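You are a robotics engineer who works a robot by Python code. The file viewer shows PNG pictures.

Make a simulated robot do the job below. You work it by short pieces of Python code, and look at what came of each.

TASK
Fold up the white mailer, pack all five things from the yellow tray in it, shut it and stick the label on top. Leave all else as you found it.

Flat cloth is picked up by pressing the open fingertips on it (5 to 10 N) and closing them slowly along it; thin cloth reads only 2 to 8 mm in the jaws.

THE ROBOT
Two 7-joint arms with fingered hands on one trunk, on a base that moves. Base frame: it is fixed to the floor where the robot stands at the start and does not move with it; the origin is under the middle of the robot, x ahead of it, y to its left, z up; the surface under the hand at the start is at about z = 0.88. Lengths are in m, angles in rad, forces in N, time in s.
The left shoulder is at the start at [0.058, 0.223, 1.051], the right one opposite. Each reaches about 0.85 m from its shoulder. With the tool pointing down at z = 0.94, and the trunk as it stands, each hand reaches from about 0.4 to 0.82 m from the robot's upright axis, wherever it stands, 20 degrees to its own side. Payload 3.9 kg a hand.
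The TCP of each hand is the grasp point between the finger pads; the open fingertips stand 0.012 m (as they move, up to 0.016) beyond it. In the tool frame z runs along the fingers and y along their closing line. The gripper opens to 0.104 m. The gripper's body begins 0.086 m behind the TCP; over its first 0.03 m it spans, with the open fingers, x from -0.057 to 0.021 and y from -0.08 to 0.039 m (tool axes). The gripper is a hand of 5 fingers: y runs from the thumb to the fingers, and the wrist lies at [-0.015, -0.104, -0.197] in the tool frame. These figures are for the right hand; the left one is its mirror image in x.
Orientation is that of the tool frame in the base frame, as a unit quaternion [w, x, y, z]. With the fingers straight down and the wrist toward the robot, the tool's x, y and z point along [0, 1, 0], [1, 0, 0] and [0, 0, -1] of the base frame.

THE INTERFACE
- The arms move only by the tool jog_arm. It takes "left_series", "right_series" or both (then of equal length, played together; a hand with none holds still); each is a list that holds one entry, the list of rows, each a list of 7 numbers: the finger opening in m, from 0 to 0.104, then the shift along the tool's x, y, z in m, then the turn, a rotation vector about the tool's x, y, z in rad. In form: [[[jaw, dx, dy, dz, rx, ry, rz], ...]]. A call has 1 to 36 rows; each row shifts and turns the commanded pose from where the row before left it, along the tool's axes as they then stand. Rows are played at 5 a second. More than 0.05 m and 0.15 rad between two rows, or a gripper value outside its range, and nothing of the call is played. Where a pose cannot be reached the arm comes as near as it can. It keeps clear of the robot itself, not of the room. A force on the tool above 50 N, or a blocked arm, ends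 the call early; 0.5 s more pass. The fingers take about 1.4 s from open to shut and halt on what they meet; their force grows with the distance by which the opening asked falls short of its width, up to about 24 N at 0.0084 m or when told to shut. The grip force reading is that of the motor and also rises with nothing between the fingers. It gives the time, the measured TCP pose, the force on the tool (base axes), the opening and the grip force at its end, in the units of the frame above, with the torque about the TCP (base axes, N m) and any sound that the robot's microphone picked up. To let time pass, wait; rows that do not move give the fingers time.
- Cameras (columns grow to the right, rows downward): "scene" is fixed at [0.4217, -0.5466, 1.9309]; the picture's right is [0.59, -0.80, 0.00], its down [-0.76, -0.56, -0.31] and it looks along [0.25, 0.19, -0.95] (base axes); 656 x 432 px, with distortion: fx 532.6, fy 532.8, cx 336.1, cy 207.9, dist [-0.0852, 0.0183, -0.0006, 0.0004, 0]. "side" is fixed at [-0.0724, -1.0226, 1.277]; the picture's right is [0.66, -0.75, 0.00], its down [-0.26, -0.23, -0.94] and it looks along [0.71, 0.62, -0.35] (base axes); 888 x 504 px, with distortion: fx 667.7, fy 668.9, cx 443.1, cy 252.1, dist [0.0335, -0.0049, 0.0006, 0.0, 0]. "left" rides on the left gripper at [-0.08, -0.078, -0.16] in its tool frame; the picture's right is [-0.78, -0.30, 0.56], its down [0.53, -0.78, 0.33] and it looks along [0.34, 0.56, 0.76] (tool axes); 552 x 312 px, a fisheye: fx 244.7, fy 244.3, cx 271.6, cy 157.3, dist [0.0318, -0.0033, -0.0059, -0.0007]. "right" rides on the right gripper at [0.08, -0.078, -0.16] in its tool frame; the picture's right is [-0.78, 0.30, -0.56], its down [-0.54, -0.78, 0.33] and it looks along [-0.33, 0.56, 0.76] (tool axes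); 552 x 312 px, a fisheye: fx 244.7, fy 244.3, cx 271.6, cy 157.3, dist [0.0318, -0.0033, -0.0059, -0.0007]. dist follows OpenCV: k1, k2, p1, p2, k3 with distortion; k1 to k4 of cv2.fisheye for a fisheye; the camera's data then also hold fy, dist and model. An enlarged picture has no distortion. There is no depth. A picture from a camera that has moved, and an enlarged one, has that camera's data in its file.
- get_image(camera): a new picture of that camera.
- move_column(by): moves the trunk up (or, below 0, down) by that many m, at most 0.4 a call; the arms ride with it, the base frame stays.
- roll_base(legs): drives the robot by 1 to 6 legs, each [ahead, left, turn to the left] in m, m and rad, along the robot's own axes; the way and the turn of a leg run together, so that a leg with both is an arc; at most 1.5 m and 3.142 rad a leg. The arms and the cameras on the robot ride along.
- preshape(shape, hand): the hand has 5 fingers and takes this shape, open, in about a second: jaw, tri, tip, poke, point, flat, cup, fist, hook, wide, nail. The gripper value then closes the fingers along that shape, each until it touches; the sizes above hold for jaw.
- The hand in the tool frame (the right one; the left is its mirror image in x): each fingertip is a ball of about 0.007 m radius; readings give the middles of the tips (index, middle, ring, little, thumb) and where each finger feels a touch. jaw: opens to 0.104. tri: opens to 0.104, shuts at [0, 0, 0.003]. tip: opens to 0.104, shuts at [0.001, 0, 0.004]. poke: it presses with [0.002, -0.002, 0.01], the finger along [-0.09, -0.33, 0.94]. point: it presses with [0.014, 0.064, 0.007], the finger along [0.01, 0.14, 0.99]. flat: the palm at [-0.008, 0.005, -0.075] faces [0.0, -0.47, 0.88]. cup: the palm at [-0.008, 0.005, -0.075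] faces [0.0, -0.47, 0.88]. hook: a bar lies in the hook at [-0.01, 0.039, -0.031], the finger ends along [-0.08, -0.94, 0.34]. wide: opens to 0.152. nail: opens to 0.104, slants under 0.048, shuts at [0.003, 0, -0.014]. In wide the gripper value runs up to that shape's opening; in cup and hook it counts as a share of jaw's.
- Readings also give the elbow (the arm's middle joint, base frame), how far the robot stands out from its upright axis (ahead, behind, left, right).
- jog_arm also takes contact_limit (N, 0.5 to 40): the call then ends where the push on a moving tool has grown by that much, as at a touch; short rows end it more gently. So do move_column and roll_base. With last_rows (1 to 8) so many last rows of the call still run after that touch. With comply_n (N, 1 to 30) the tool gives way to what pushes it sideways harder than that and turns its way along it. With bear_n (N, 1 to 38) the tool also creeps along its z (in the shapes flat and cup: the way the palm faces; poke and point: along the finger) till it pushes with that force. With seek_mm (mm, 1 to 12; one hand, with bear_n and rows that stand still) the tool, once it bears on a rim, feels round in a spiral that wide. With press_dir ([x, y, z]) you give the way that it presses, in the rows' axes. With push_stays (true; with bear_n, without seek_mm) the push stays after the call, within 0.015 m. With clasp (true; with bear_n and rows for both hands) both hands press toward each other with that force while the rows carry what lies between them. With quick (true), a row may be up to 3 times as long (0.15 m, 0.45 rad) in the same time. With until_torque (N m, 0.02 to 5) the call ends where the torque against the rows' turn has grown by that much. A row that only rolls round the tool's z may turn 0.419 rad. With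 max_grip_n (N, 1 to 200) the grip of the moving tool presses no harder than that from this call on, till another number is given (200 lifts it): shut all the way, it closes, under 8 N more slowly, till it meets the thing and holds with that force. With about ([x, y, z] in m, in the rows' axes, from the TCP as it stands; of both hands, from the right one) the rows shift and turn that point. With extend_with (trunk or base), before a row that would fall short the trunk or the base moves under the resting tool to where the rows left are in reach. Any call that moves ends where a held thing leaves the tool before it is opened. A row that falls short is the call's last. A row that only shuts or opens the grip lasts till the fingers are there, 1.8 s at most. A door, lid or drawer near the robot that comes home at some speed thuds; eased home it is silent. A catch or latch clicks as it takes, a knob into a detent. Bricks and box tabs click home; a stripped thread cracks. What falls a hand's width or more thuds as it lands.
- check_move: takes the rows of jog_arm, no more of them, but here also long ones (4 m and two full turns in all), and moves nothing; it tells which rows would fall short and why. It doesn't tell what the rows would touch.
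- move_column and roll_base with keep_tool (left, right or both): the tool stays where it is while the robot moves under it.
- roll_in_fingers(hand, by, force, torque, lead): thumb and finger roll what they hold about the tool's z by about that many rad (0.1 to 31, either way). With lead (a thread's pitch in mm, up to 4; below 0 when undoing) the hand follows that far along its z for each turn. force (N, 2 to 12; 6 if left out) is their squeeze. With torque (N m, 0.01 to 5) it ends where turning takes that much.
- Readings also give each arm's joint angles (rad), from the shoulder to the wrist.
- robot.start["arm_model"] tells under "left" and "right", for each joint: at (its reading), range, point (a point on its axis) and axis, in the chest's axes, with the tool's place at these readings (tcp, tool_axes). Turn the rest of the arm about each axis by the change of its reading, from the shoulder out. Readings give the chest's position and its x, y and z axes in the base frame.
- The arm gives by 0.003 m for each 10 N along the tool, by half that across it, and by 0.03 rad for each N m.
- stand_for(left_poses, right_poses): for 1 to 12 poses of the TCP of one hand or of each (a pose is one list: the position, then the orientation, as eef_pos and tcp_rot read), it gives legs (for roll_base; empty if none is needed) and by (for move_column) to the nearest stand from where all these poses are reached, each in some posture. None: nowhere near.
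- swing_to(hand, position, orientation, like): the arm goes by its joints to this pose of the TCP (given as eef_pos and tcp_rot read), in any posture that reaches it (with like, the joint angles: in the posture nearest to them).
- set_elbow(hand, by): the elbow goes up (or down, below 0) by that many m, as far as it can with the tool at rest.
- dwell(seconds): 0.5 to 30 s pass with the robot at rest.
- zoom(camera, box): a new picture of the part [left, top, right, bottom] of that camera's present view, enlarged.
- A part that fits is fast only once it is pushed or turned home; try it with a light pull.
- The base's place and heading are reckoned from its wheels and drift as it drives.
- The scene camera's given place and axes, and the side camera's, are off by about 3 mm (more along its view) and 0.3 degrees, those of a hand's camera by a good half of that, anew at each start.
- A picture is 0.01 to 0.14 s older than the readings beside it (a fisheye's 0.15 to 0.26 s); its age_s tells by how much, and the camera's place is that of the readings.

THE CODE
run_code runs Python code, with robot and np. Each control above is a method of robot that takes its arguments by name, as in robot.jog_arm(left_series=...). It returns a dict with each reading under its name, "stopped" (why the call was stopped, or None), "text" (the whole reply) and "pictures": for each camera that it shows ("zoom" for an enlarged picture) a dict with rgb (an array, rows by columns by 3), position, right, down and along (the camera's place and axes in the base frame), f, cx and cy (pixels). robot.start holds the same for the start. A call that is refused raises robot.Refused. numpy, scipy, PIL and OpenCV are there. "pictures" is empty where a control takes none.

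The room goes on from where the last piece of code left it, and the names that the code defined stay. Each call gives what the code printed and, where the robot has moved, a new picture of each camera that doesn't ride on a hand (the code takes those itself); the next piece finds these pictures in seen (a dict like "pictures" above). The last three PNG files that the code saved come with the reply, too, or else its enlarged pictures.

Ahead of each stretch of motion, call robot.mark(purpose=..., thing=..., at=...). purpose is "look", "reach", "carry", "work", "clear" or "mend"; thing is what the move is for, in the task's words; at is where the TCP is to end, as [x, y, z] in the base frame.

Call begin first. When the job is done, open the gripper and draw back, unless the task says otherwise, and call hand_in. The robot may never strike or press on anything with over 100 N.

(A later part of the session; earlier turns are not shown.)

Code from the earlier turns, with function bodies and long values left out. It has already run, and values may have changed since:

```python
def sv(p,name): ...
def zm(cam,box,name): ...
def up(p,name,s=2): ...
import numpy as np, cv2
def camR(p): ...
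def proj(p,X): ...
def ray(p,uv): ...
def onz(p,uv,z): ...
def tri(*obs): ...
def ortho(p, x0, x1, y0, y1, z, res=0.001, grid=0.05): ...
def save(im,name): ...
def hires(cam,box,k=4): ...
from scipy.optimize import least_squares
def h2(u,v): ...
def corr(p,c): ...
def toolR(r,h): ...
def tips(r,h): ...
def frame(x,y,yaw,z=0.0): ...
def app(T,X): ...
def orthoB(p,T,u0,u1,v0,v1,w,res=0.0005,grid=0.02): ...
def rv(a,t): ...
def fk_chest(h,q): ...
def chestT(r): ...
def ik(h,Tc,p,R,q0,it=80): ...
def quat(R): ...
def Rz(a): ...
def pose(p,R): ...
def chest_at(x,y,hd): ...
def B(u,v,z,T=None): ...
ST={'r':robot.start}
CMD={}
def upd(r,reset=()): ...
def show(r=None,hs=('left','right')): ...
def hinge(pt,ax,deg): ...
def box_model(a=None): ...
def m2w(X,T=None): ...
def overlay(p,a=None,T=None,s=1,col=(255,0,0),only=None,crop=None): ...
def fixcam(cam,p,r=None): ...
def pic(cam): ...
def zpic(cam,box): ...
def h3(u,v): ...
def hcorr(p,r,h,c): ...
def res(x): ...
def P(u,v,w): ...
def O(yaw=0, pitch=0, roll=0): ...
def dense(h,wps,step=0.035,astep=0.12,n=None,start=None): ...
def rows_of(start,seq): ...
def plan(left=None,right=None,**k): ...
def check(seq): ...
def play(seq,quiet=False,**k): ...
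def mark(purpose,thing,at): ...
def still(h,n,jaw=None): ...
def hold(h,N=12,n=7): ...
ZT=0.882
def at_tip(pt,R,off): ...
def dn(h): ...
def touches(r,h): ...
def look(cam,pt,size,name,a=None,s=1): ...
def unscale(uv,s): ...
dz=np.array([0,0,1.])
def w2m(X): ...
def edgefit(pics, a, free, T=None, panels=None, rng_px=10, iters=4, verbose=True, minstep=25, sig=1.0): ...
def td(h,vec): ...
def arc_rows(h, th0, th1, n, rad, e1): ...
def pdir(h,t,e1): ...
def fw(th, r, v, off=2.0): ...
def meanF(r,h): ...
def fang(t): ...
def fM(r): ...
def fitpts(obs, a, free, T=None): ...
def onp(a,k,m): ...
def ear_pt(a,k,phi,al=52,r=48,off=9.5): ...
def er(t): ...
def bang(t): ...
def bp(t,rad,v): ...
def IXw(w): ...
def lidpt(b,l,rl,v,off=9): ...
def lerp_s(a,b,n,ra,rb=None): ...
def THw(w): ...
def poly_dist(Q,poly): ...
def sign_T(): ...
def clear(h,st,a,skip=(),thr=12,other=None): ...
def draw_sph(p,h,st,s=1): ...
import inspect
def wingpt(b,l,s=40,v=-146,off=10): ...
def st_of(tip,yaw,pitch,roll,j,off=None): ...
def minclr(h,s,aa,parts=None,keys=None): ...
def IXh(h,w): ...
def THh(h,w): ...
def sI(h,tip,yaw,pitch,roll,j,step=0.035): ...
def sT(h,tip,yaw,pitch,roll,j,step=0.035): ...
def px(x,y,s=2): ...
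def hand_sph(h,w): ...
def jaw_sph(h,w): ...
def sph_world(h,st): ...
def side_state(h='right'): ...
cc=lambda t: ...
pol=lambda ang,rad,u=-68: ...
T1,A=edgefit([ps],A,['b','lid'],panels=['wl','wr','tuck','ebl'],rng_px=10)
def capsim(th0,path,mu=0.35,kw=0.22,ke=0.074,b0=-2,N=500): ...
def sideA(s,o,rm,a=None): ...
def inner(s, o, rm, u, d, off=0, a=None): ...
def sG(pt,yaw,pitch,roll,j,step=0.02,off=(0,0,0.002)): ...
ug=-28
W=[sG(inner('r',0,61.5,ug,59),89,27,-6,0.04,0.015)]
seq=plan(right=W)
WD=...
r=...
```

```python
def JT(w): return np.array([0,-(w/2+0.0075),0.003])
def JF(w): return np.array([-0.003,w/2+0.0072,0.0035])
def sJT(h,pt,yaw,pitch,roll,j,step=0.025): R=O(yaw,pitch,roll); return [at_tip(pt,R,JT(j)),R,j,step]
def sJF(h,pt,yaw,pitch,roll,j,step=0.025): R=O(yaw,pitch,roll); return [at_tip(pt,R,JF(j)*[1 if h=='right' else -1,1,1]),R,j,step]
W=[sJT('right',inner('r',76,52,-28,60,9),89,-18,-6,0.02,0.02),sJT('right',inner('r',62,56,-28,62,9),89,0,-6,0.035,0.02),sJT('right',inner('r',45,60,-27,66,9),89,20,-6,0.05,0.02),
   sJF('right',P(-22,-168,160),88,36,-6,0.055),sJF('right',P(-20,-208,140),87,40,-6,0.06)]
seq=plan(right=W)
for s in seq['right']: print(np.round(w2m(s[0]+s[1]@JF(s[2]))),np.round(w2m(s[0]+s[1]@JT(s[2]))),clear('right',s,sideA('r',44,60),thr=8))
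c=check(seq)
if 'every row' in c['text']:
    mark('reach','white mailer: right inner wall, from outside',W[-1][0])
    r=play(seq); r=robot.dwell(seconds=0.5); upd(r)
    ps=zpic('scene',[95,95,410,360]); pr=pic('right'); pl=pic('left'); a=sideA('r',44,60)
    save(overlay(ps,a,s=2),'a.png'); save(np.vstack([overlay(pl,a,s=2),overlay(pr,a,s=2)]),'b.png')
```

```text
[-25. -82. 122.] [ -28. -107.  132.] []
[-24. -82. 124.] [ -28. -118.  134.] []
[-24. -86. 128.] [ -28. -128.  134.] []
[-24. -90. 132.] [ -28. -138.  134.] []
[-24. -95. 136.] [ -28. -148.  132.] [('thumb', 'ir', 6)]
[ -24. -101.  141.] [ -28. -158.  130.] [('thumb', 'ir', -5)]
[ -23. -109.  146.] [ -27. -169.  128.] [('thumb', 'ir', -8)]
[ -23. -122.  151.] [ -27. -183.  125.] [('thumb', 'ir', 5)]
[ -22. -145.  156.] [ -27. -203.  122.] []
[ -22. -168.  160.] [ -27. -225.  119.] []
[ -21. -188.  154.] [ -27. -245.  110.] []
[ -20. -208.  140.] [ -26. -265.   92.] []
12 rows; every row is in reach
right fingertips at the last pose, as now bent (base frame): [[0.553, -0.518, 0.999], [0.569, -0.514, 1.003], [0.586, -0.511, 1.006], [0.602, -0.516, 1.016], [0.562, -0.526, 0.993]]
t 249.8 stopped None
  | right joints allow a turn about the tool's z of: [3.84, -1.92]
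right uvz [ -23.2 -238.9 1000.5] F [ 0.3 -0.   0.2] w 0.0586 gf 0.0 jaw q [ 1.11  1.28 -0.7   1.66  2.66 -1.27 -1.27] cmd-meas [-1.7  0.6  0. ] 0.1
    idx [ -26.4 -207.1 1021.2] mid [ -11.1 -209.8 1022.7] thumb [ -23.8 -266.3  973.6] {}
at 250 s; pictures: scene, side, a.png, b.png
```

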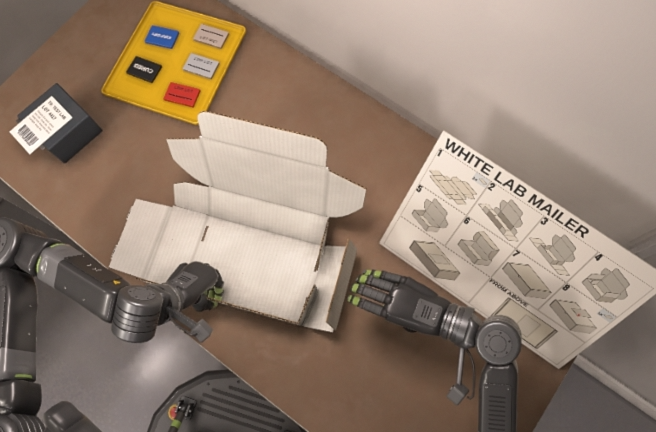

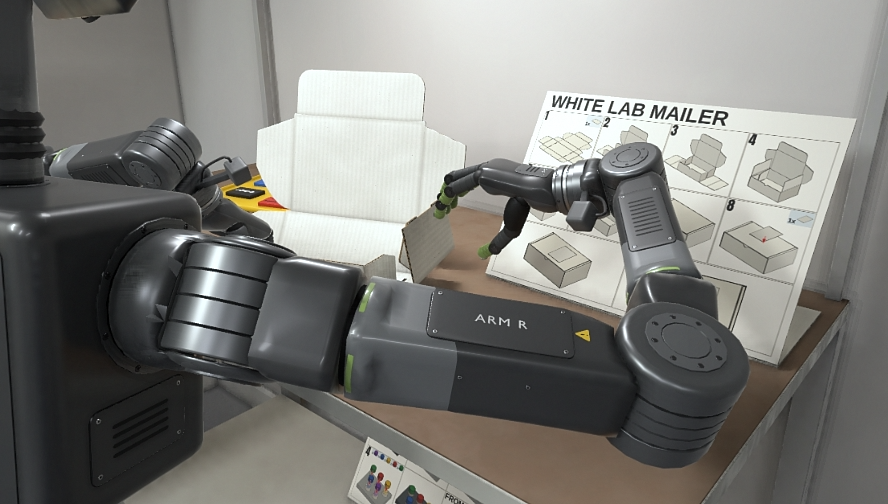

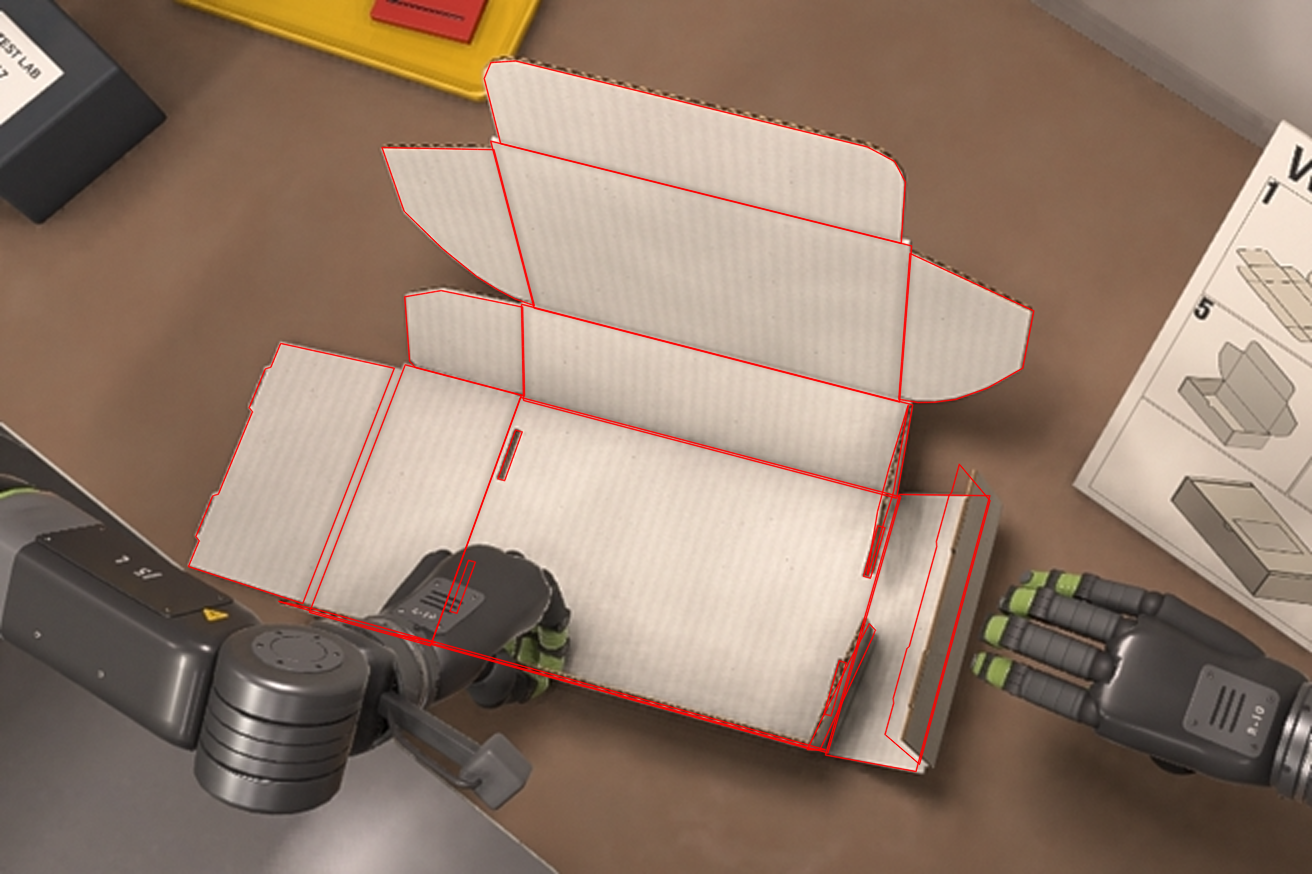

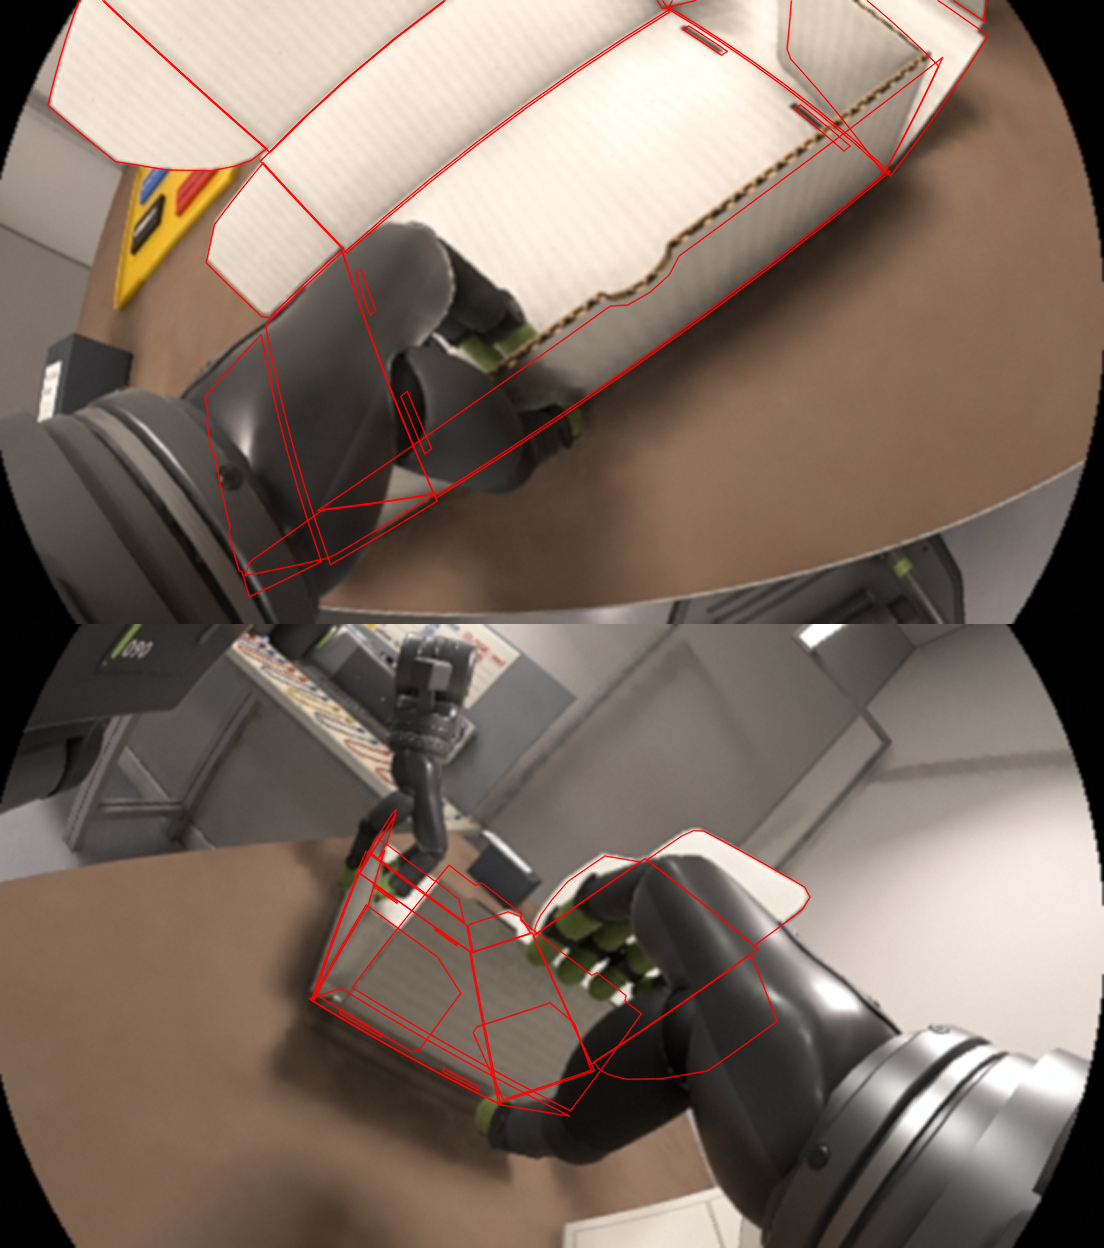

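```python
T1,a=edgefit([ps],A,['x','y','yaw'],panels=['il','slotl1','slotr1','ol'],rng_px=5); TB=T1; du,dv=TB[:3,0],TB[:3,1]
T1,a=fitpts([(ps,'ir',(75.8,-288),px(975,470)),(ps,'ir',(-75.8,-288),px(903,741)),(ps,'or',(-83,-205),px(926,773)),(pr,'ir',(-75.8,-288),px(455,872-624))],sideA('r',40,60),['or','ir'])
A=a; A['f']=71
save(overlay(pr,A,s=2),'a.png')
def earpose(th,rho,pp,r_,v_,j,back=0,step=0.03):
    R=O(0,-(90-th),-rho)@rv([1,0,0],-np.radians(pp)); pt=onp(dict(A,b=th),'ebl',(81.5+r_,v_,-1.5))
    return [at_tip(pt,R,(0,0,0.002+back)),R,j,step]
for rho,pp,r_,v_ in [(35,20,26,148),(30,20,24,148),(25,20,22,148),(25,22,22,155),(20,20,20,155)]:
    s=earpose(80,rho,pp,r_,v_,0.002); so=earpose(80,rho,pp,r_,v_,0.09); so[0]=so[0]+du*0.008
    print(rho,pp,np.round(w2m(s[0])),[(th,minclr('left',s,dict(A,b=th),['fing']).get('ebl')) for th in (70,75,80,85)],'wing',minclr('left',s,dict(A,b=80)).get('wl'),'open:',minclr('left',so,A),'low',min((v[:,2]-v[:,3]).min() for v in sph_world('left',so).values())-ZT)
```

```text
{'x': 0.4987, 'y': -0.2904, 'yaw': 20.6885} n 76 inl 71 med 0.43
{'or': 41.0813, 'ir': 27.2872} res mm [0.9 0.9 4.  3.6]
35 20 [ 86. 149.  26.] [(70, -11), (75, -9), (80, -9), (85, -7)] wing 14 open: {'ebl': 5, 'wl': 19, 'base': 13, 'b': 36, 'ol': 10, 'lid': 45, 'il': 54} low 0.008937459643867274
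30 20 [ 85. 149.  24.] [(70, -10), (75, -9), (80, -9), (85, -6)] wing 7 open: {'ebl': 4, 'wl': 14, 'base': 11, 'b': 35, 'ol': 7, 'lid': 43, 'il': 56} low 0.006827139547288863
25 20 [ 85. 149.  22.] [(70, -10), (75, -9), (80, -9), (85, -7)] wing 0 open: {'lid': 40, 'ebl': 3, 'wl': 9, 'base': 10, 'b': 33, 'ol': 4, 'il': 57} low 0.004107922011649556
25 22 [ 85. 156.  22.] [(70, -10), (75, -9), (80, -7), (85, -6)] wing 6 open: {'ebl': 6, 'wl': 15, 'base': 14, 'b': 37, 'ol': 2, 'il': 54, 'lid': 46} low 0.0024724459986793512
20 20 [ 85. 156.  20.] [(70, -10), (75, -8), (80, -7), (85, -5)] wing -1 open: {'lid': 43, 'ebl': 5, 'wl': 10, 'base': 16, 'b': 36, 'ol': 2, 'il': 53} low 0.0015170587760628962
at 250 s; pictures: a.png
```

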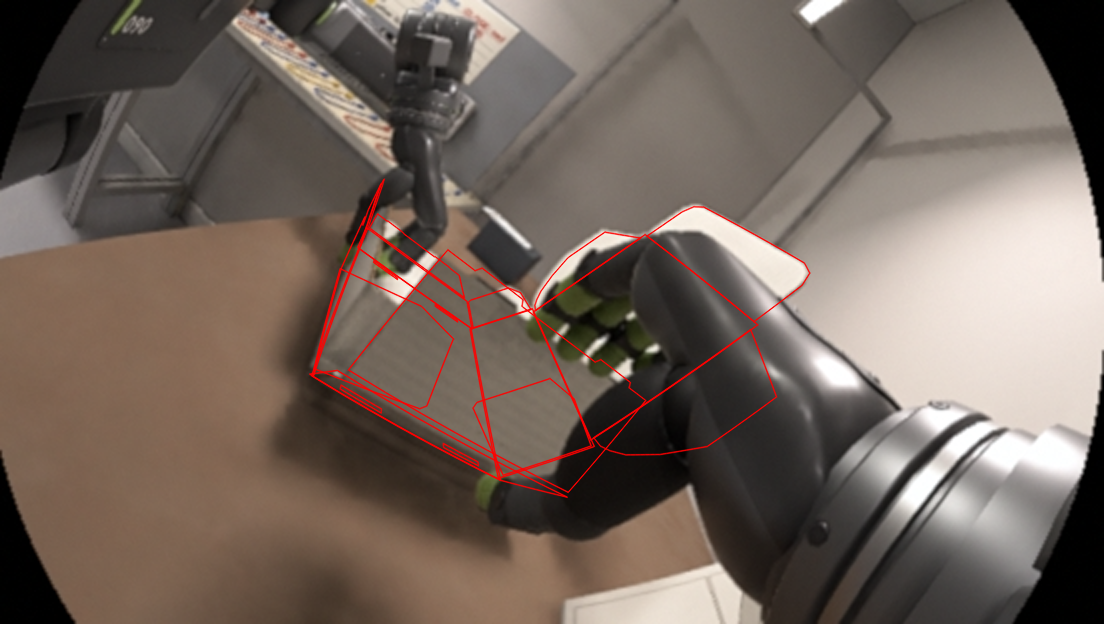

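```python
r=ST['r']; upd(r,['left']); l=CMD['left']; l[2]=0.0; pm=l[0].copy(); l[0]=l[0]-dz*0.005; Rl=l[1]
G=earpose(80,32,16,25,150,0.075); G[0]=G[0]+du*0.008; G[3]=0.015
pre=earpose(80,32,16,25,150,0.095,back=0.055); pre[0]=pre[0]+du*0.012+dv*0.018
W=[[pm+dz*0.001,Rl,0.0,0.006],[pm+dz*0.005-du*0.005,Rl,0.03,0.005],[pm+dz*0.05-du*0.012+dv*0.01,Rl,0.06,0.022],[P(-70,105,105),O(-3,0,-18),0.07,0.035],[P(25,195,100),O(2,4,-30),0.085,0.035],pre,G]
seq=plan(left=W)
for s in seq['left']: print(np.round(w2m(s[0])),round(s[2],3),clear('left',s,dict(A,f=74),thr=9))
c=check(seq)
```

```text
[-81.  50.  13.] 0.0 [('thumb', 'base', 5), ('thumb', 'f', -12), ('blob', 'f', -19), ('fing', 'base', -1), ('fing', 'f', 1)]
[-83.  50.  15.] 0.018 [('thumb', 'f', -6), ('blob', 'f', -13), ('fing', 'base', 0), ('fing', 'f', 7)]
[-87.  51.  20.] 0.035 [('thumb', 'f', 2), ('blob', 'f', -3), ('fing', 'base', 4)]
[-92.  55.  41.] 0.048 []
[-93.  61.  65.] 0.061 []
[-83.  81.  92.] 0.066 []
[-68. 108. 105.] 0.07 []
[-49. 134. 105.] 0.074 []
[-23. 162. 104.] 0.078 []
[  4. 184. 102.] 0.082 []
[ 29. 196.  99.] 0.086 []
[ 59. 199.  90.] 0.09 []
[ 86. 198.  76.] 0.094 []
[ 95. 195.  65.] 0.092 []
[ 99. 190.  54.] 0.088 []
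[101. 181.  44.] 0.084 []
[ 99. 168.  34.] 0.079 []
[ 94. 151.  25.] 0.075 [('fing', 'ebl', 4)]
18 rows; every row is in reach
left fingertips at the last pose, as now bent (base frame): [[0.538, -0.118, 0.906], [0.531, -0.106, 0.899], [0.522, -0.093, 0.892], [0.515, -0.075, 0.894], [0.525, -0.12, 0.903]]
at 250 s; pictures: scene, side
```

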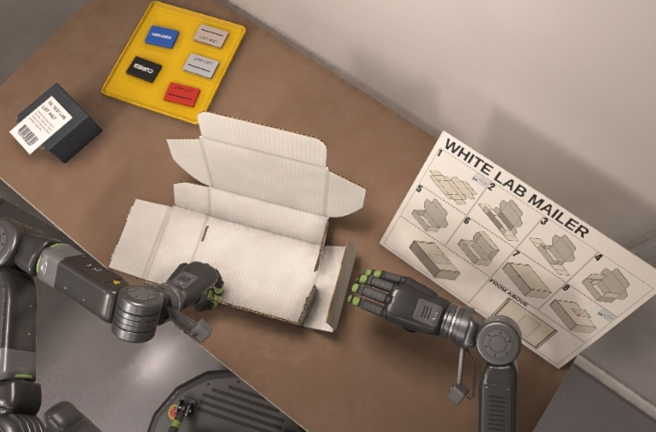

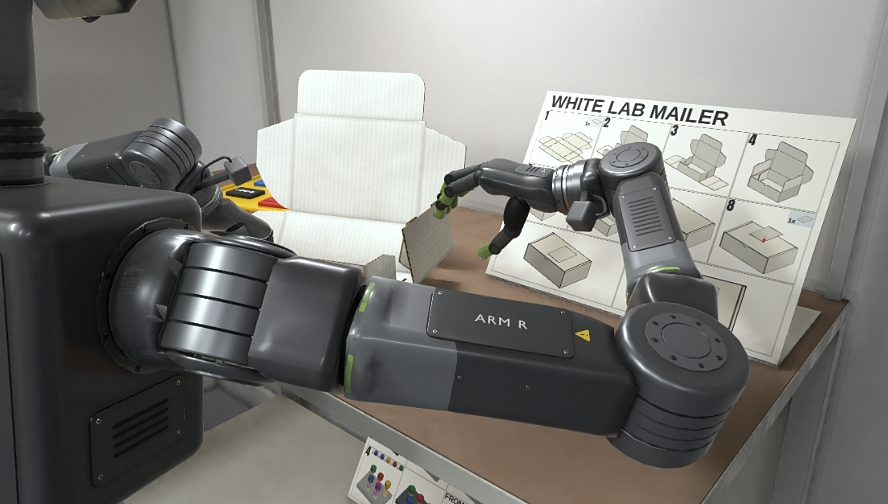

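```python
mark('reach','white mailer: back wall (left ear)',G[0])
r=play(plan(left=W[:-1])); upd(r,['left']); CMD['left'][2]=0.095
r=robot.dwell(seconds=0.5); upd(r)
ps=zpic('scene',[95,95,410,360]); pl=pic('left'); pr=pic('right')
T1,a=edgefit([ps],A,['x','y','yaw'],panels=['slotl1','slotl-1','slotr1','wr','tuck','ebl','il'],rng_px=8)
save(overlay(ps,a,T1,s=2),'a.png'); save(np.vstack([overlay(pl,a,T1,s=2),overlay(pr,a,T1,s=2)]),'b.png')
```

```text
t 254.2 stopped None
  | left joints allow a turn about the tool's z of: [3.665, -2.094]
left uvz [ 91.2 196.6 953.2] F [-0.2  0.1  0.4] w 0.0945 gf 0.1 jaw q [ 1.42  1.   -0.99  2.03  1.09 -1.18  1.32] cmd-meas [-0.7  0.4  0.4] 0.3
    idx [145.1 197.8 956.5] mid [144.5 211.7 947.4] thumb [ 35.  187.2 948.3] {'left_touch': [None, None, None, None, [-0.0073, -0.029, -0.0564]]}
{'x': 0.4985, 'y': -0.2912, 'yaw': 20.442} n 7 inl 6 med 0.41
at 255 s; pictures: scene, side, a.png, b.png
```

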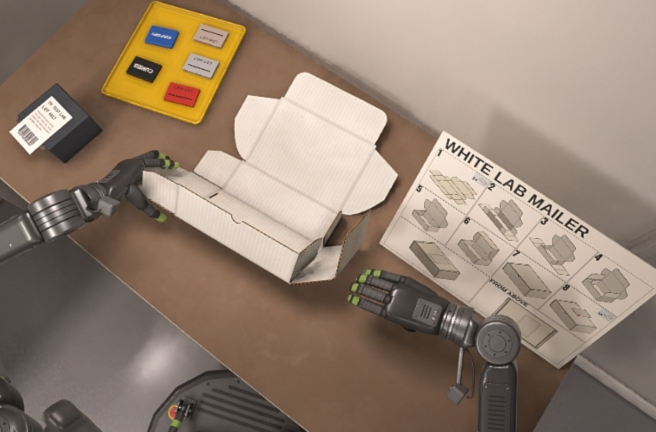

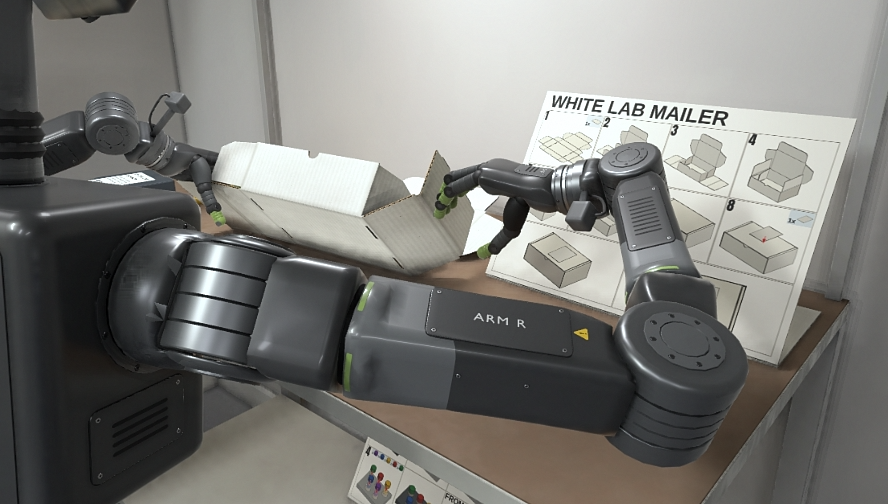

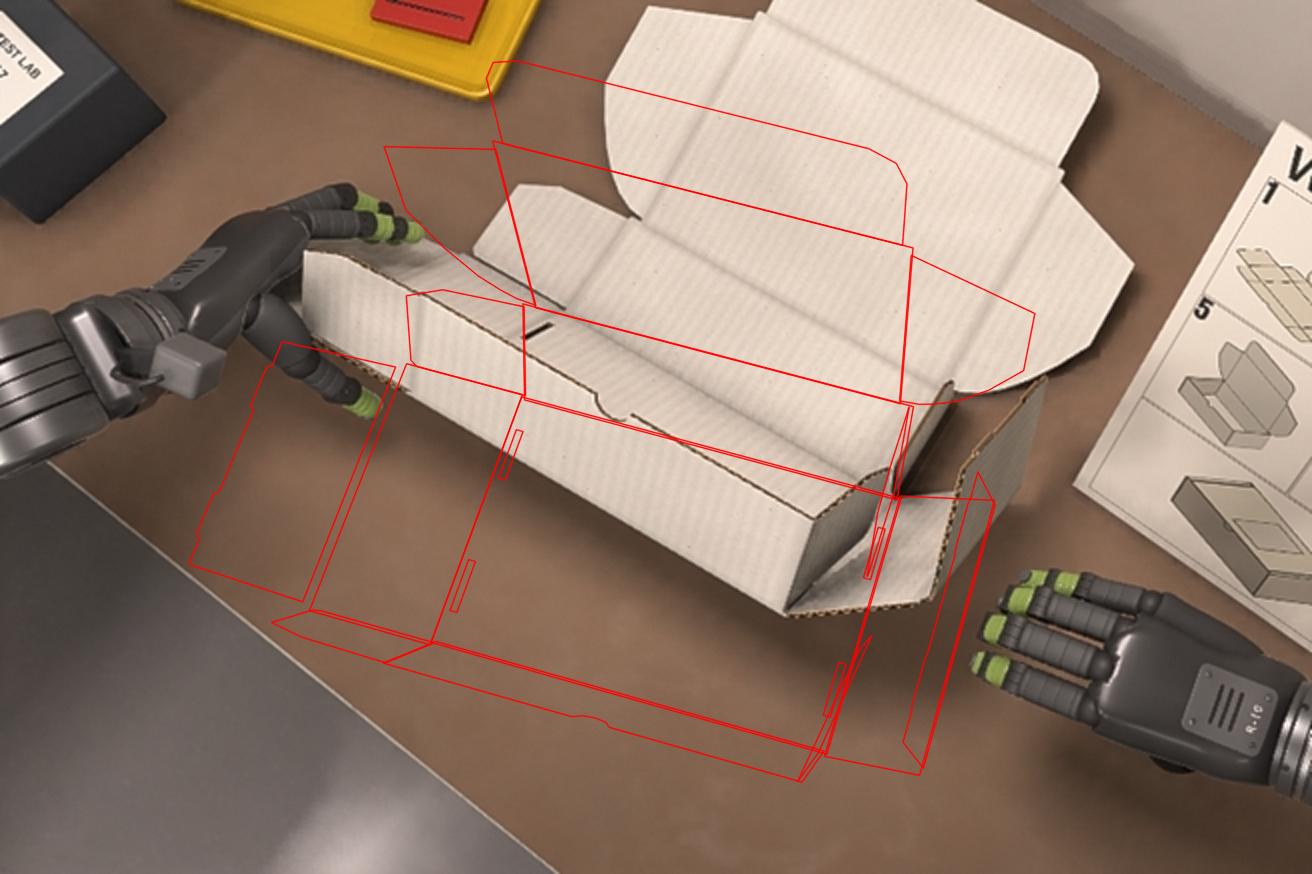

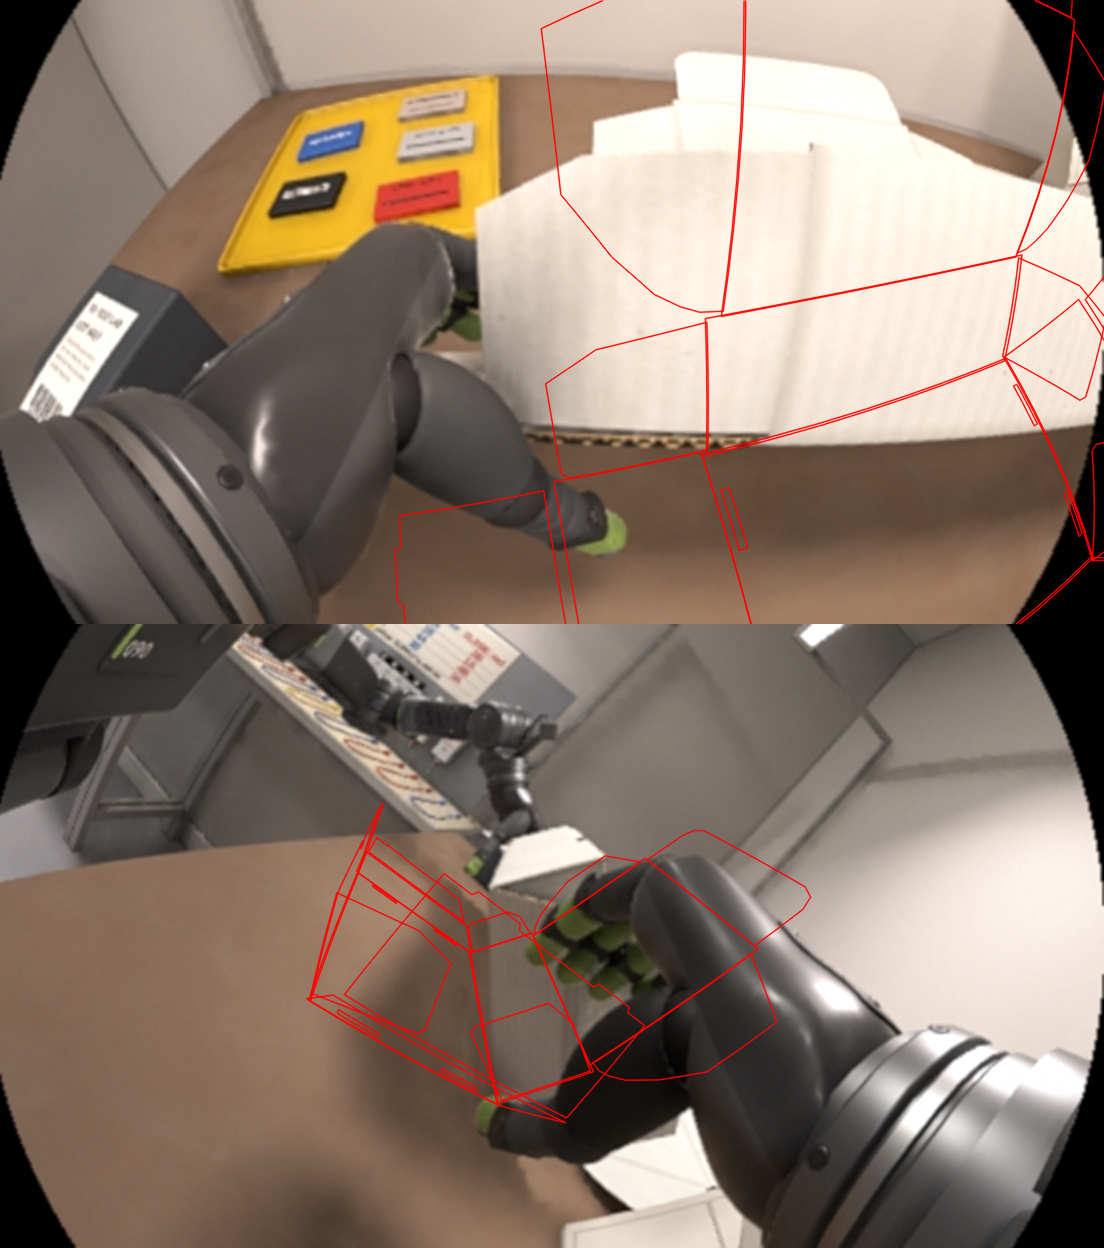

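```python
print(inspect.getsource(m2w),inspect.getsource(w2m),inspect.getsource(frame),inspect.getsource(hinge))
r=robot.dwell(seconds=0.5); upd(r); show(r)
ps=zpic('scene',[95,60,410,325]); pside=zpic('side',[170,110,560,330]); pl=pic('left')
save(cv2.resize(ps['rgb'],None,fx=2,fy=2,interpolation=cv2.INTER_CUBIC),'a.png'); save(cv2.resize(pside['rgb'],None,fx=1.5,fy=1.5,interpolation=cv2.INTER_CUBIC),'b.png')
```

```text
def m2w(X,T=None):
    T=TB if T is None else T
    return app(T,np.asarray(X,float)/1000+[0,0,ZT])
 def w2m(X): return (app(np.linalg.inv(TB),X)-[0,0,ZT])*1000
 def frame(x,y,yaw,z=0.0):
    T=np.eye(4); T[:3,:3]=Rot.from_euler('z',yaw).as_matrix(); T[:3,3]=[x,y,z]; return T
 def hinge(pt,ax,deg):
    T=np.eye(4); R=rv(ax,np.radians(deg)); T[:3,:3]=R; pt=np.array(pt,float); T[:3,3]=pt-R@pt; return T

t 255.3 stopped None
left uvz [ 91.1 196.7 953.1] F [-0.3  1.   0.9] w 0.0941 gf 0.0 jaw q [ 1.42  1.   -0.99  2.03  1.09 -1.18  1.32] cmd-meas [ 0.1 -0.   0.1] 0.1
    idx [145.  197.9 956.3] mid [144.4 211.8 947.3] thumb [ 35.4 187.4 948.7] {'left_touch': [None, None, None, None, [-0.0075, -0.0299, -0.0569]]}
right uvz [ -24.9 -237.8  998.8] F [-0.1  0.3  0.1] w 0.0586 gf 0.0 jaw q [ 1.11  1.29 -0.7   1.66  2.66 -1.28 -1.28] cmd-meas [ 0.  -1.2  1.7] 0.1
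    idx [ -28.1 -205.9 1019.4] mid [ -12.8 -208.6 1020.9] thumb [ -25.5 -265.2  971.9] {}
at 255 s; pictures: scene, side, a.png, b.png
```

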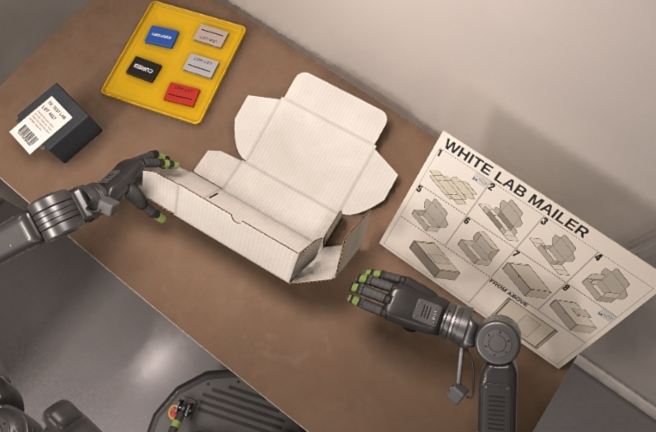

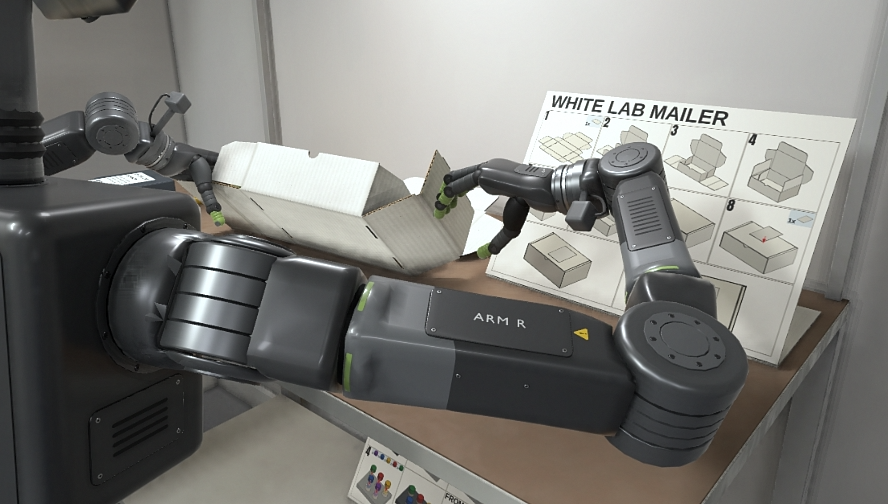

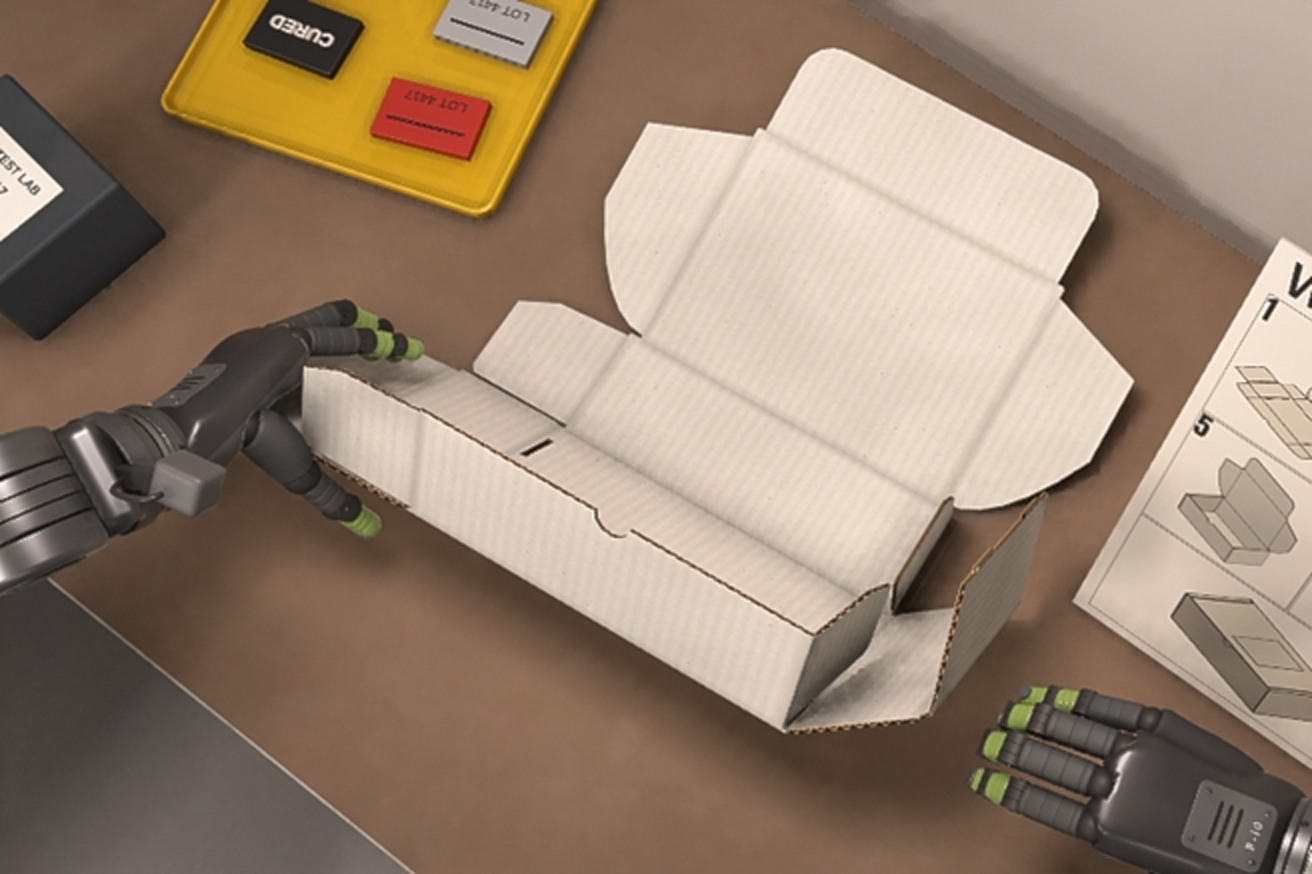

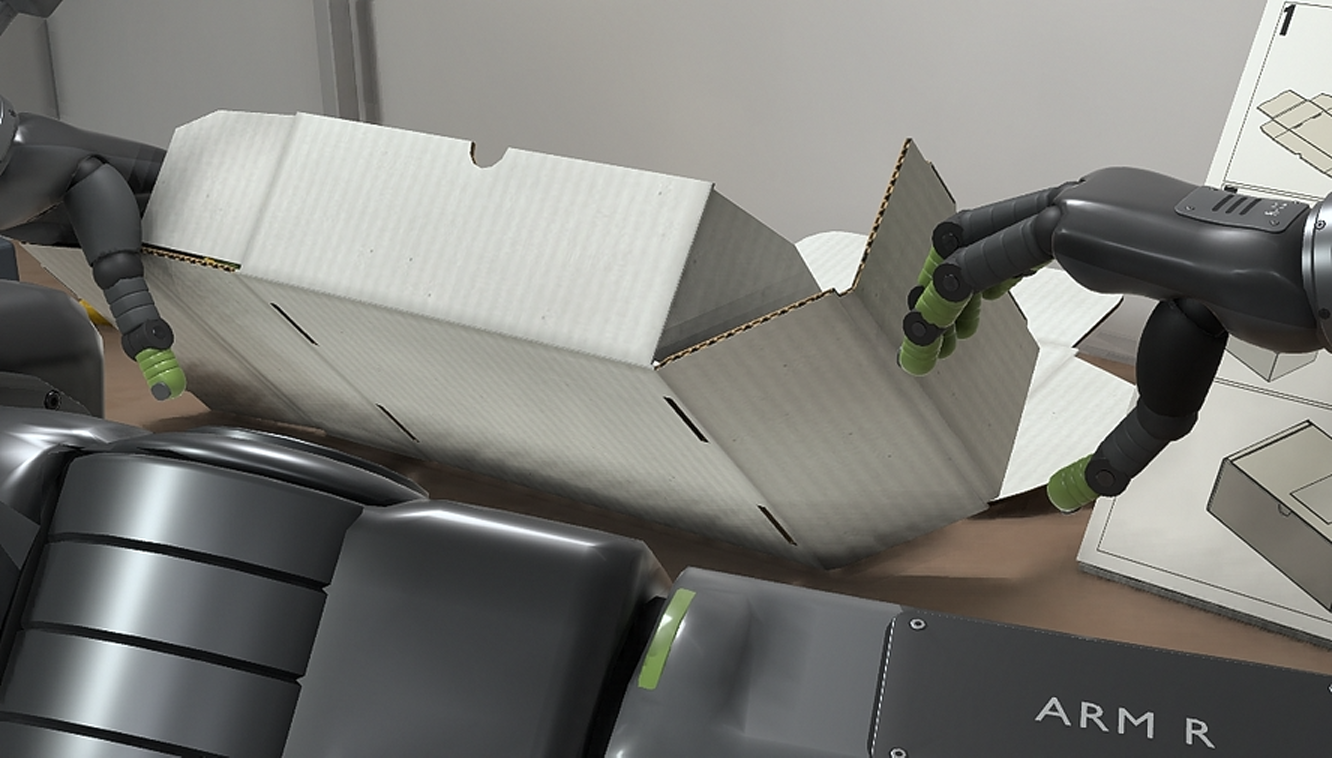

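```python
def tiltT(x,y,yaw,tilt):
    H=hinge((0.0815,0,ZT-0.0015),(0,1,0),tilt); return frame(x,y,np.radians(yaw))@H
def fit6(obs,a,free,x0):
    def un(x):
        aa=dict(a); aa.update(dict(zip(free,x[4:]))); return tiltT(*x[:4]),aa
    def rs(x):
        TT,aa=un(x); M=box_model(aa); o=[]
        for p,k,m,uv in obs:
            X=m2w(app(M[k][0],(list(m)+[0])[:3]),TT); o.append((proj(p,X)-uv)*1000/p['f']*np.linalg.norm(X-p['position']))
        return np.concatenate(o)
    so=least_squares(rs,list(x0)+[a.get(k,0) for k in free],x_scale=[.001,.001,.5,.5]+[.5]*len(free),loss='soft_l1')
    print(np.round(so.x,4),np.round(np.hypot(*so.fun.reshape(-1,2).T),1)); return so.x,*un(so.x)
obs=[(ps,'f',(-160,-123.7),px(815,633)),(ps,'f',(-160,123.7),px(423,409)),(ps,'base',(-81.5,-124),px(786,730)),(ps,'ebl',(142,200.7),px(519,301)),(ps,'wl',(290,184.2),px(648,123)),(ps,'wr',(290,-184.2),px(1134,381)),(ps,'wr',(231.5,-184.2),px(1092,462)),(ps,'ebl',(87,199),px(474,368)),(ps,'or',(-83,-205),px(932,716)),
 (pside,'f',(-160,-123.7),px(714,183,1.5)),(pside,'f',(-160,123.7),px(298,113,1.5)),(pside,'base',(-81.5,-124),px(655,366,1.5)),(pside,'or',(-83,-205),px(834,291,1.5)),(pside,'ir',(-75.8,-288),px(909,139,1.5)),(pside,'or',(83,-205),px(988,503,1.5))]
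xs,TT,aT=fit6(obs,dict(A,b=50),['b','lid','f','or','ir'],[0.56,-0.28,8,50])
save(overlay(ps,aT,TT,s=2),'a.png'); save(overlay(pside,aT,TT,s=1.5),'b.png')
TBflat=frame(xs[0],xs[1],np.radians(xs[2])); TB=TT
print('left',clear('left',[np.array(r['left_eef_pos']),toolR(r,'left'),0.094],aT,thr=30)); print('right',clear('right',CMD['right'],aT,thr=40))
print('left tips in the tilted frame',np.round(w2m(tips(r,'left'))))
TB=TBflat; du,dv=TB[:3,0],TB[:3,1]; show(r); print(np.round(TB[:3,:3].T@toolR(r,'left'),2))
Ts_,L1,L2=sign_T(); print('sign',np.round(w2m(Ts_[:3,3])),np.round(w2m(app(Ts_,[L1,0,0]))))
```

```text
[ 0.5223 -0.2612  5.661  48.2141 45.4933 19.5916 72.9013 37.4747 31.3997] [1.1 0.8 1.8 1.4 0.2 0.9 1.1 0.2 7.7 0.4 0.6 0.6 0.7 1.5 0.6]
left [('palm', 'efl', 11), ('palm', 'ol', 28), ('palm', 'il', 2), ('thumb', 'efl', 11), ('thumb', 'ol', 8), ('thumb', 'il', 19), ('blob', 'efl', 4), ('blob', 'ol', 1), ('blob', 'il', 12), ('fing', 'efl', 26), ('fing', 'ol', 20), ('fing', 'il', 8)]
right [('fing', 'or', 34), ('fing', 'ir', 32)]
left tips in the tilted frame [[ 12. 202.  35.]
 [ 16. 215.  26.]
 [ 17. 231.  17.]
 [  4. 251.  15.]
 [-51. 163. -47.]]
t 255.3 stopped None
left uvz [ 10.6 186.9 953.1] F [-0.5  0.9  0.9] w 0.0941 gf 0.0 jaw q [ 1.42  1.   -0.99  2.03  1.09 -1.18  1.32] cmd-meas [ 0.1 -0.   0.1] 0.1
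    idx [ 62.4 202.1 956.3] mid [ 58.2 215.4 947.3] thumb [-40.7 163.5 948.7] {'left_touch': [None, None, None, None, [-0.0075, -0.0299, -0.0569]]}
right uvz [  11.3 -262.7  998.8] F [-0.2  0.2  0.1] w 0.0586 gf 0.0 jaw q [ 1.11  1.29 -0.7   1.66  2.66 -1.28 -1.28] cmd-meas [ 0.4 -1.1  1.7] 0.1
    idx [-1.0000e-01 -2.3280e+02  1.0194e+03] mid [  15.4 -231.5 1020.9] thumb [  17.8 -289.4  971.9] {}
[[-0.31  0.92  0.25]
 [ 0.8   0.39 -0.46]
 [-0.52  0.06 -0.85]]
sign [ 145. -218.    2.] [ 102. -638.   -1.]
at 255 s; pictures: a.png, b.png
```

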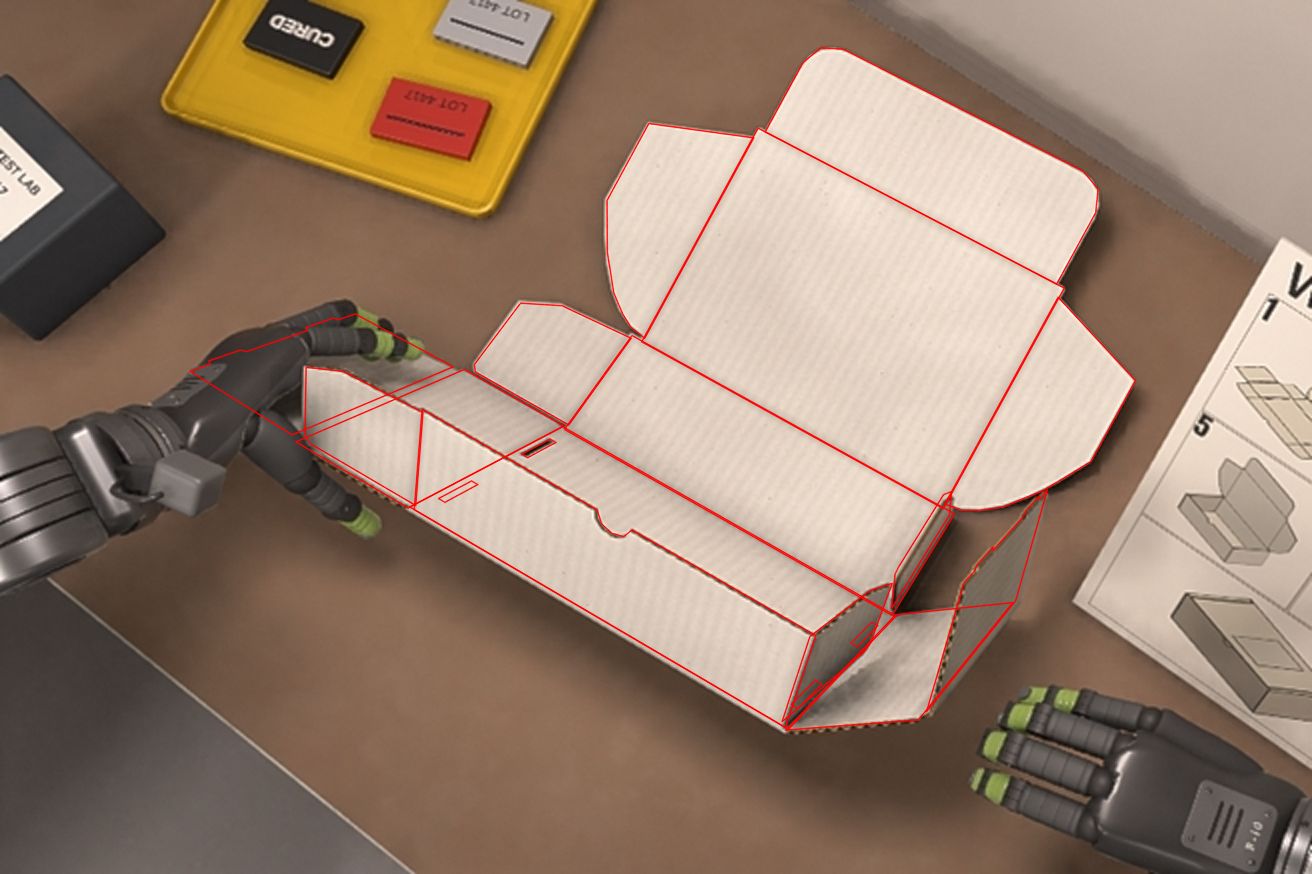

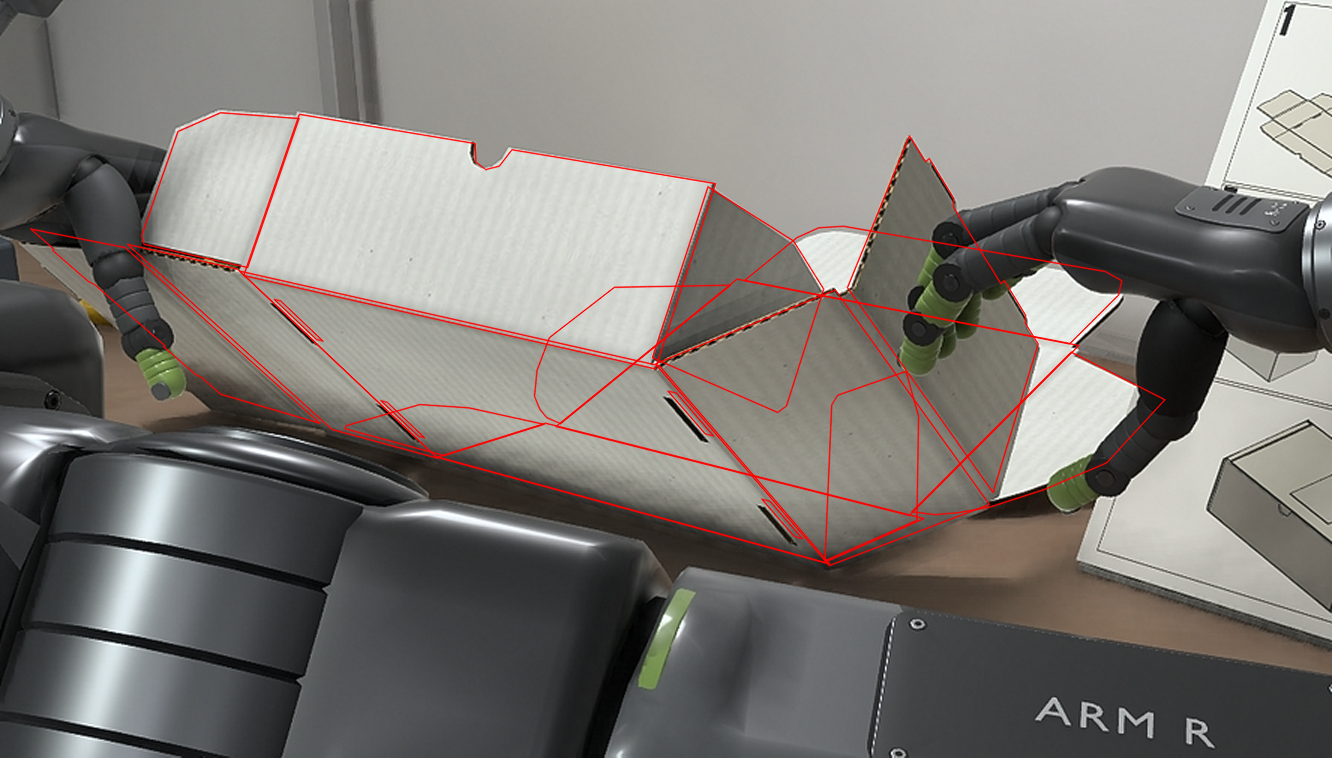

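```python
A=dict(aT); A['b']=52
upd(r,['left','right']); CMD['left'][2]=0.095; CMD['right'][2]=0.06
MID=lambda j: np.array([0.011,j/2+0.007,0.004])
def sM(pt,yaw,pitch,roll,j,step): R=O(yaw,pitch,roll); return [at_tip(pt,R,MID(j)),R,j,step]
def tp_(t,L,v): t=np.radians(t); return P(81.5-L*np.cos(t)+10*np.sin(t),v,L*np.sin(t)+10*np.cos(t))
spec=[(45,76,226,12,3,-25),(36,88,232,4,1,-19),(24,96,234,0,0,-14),(14,100,234,0,0,-11),(6,100,234,0,0,-10)]
W=[sM(tp_(t,L,v),yw,pp,ro,0.104,0.011) for t,L,v,yw,pp,ro in spec]
for w_,sp in zip(W,spec):
    TB=tiltT(*xs[:3],sp[0]); cl=clear('left',w_,A,thr=10); TB=TBflat
    print(sp[0],np.round(w2m(w_[0]+w_[1]@JT(0.104))),cl)
print('flat',clear('left',W[-1],A,thr=10))
seq=plan(left=W); c=check(seq)
```

```text
45 [-79. 192.  60.] [('palm', 'il', 5), ('fing', 'il', -1)]
36 [-101.  214.   62.] [('fing', 'il', 1)]
24 [-121.  224.   52.] [('fing', 'il', 3)]
14 [-132.  223.   37.] [('fing', 'il', 3)]
6 [-135.  223.   23.] [('fing', 'il', 3)]
flat []
11 rows; every row is in reach
left fingertips at the last pose, as now bent (base frame): [[0.478, -0.046, 0.905], [0.476, -0.03, 0.903], [0.475, -0.012, 0.903], [0.472, 0.006, 0.919], [0.367, -0.051, 0.906]]
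at 255 s; pictures: scene, side
```

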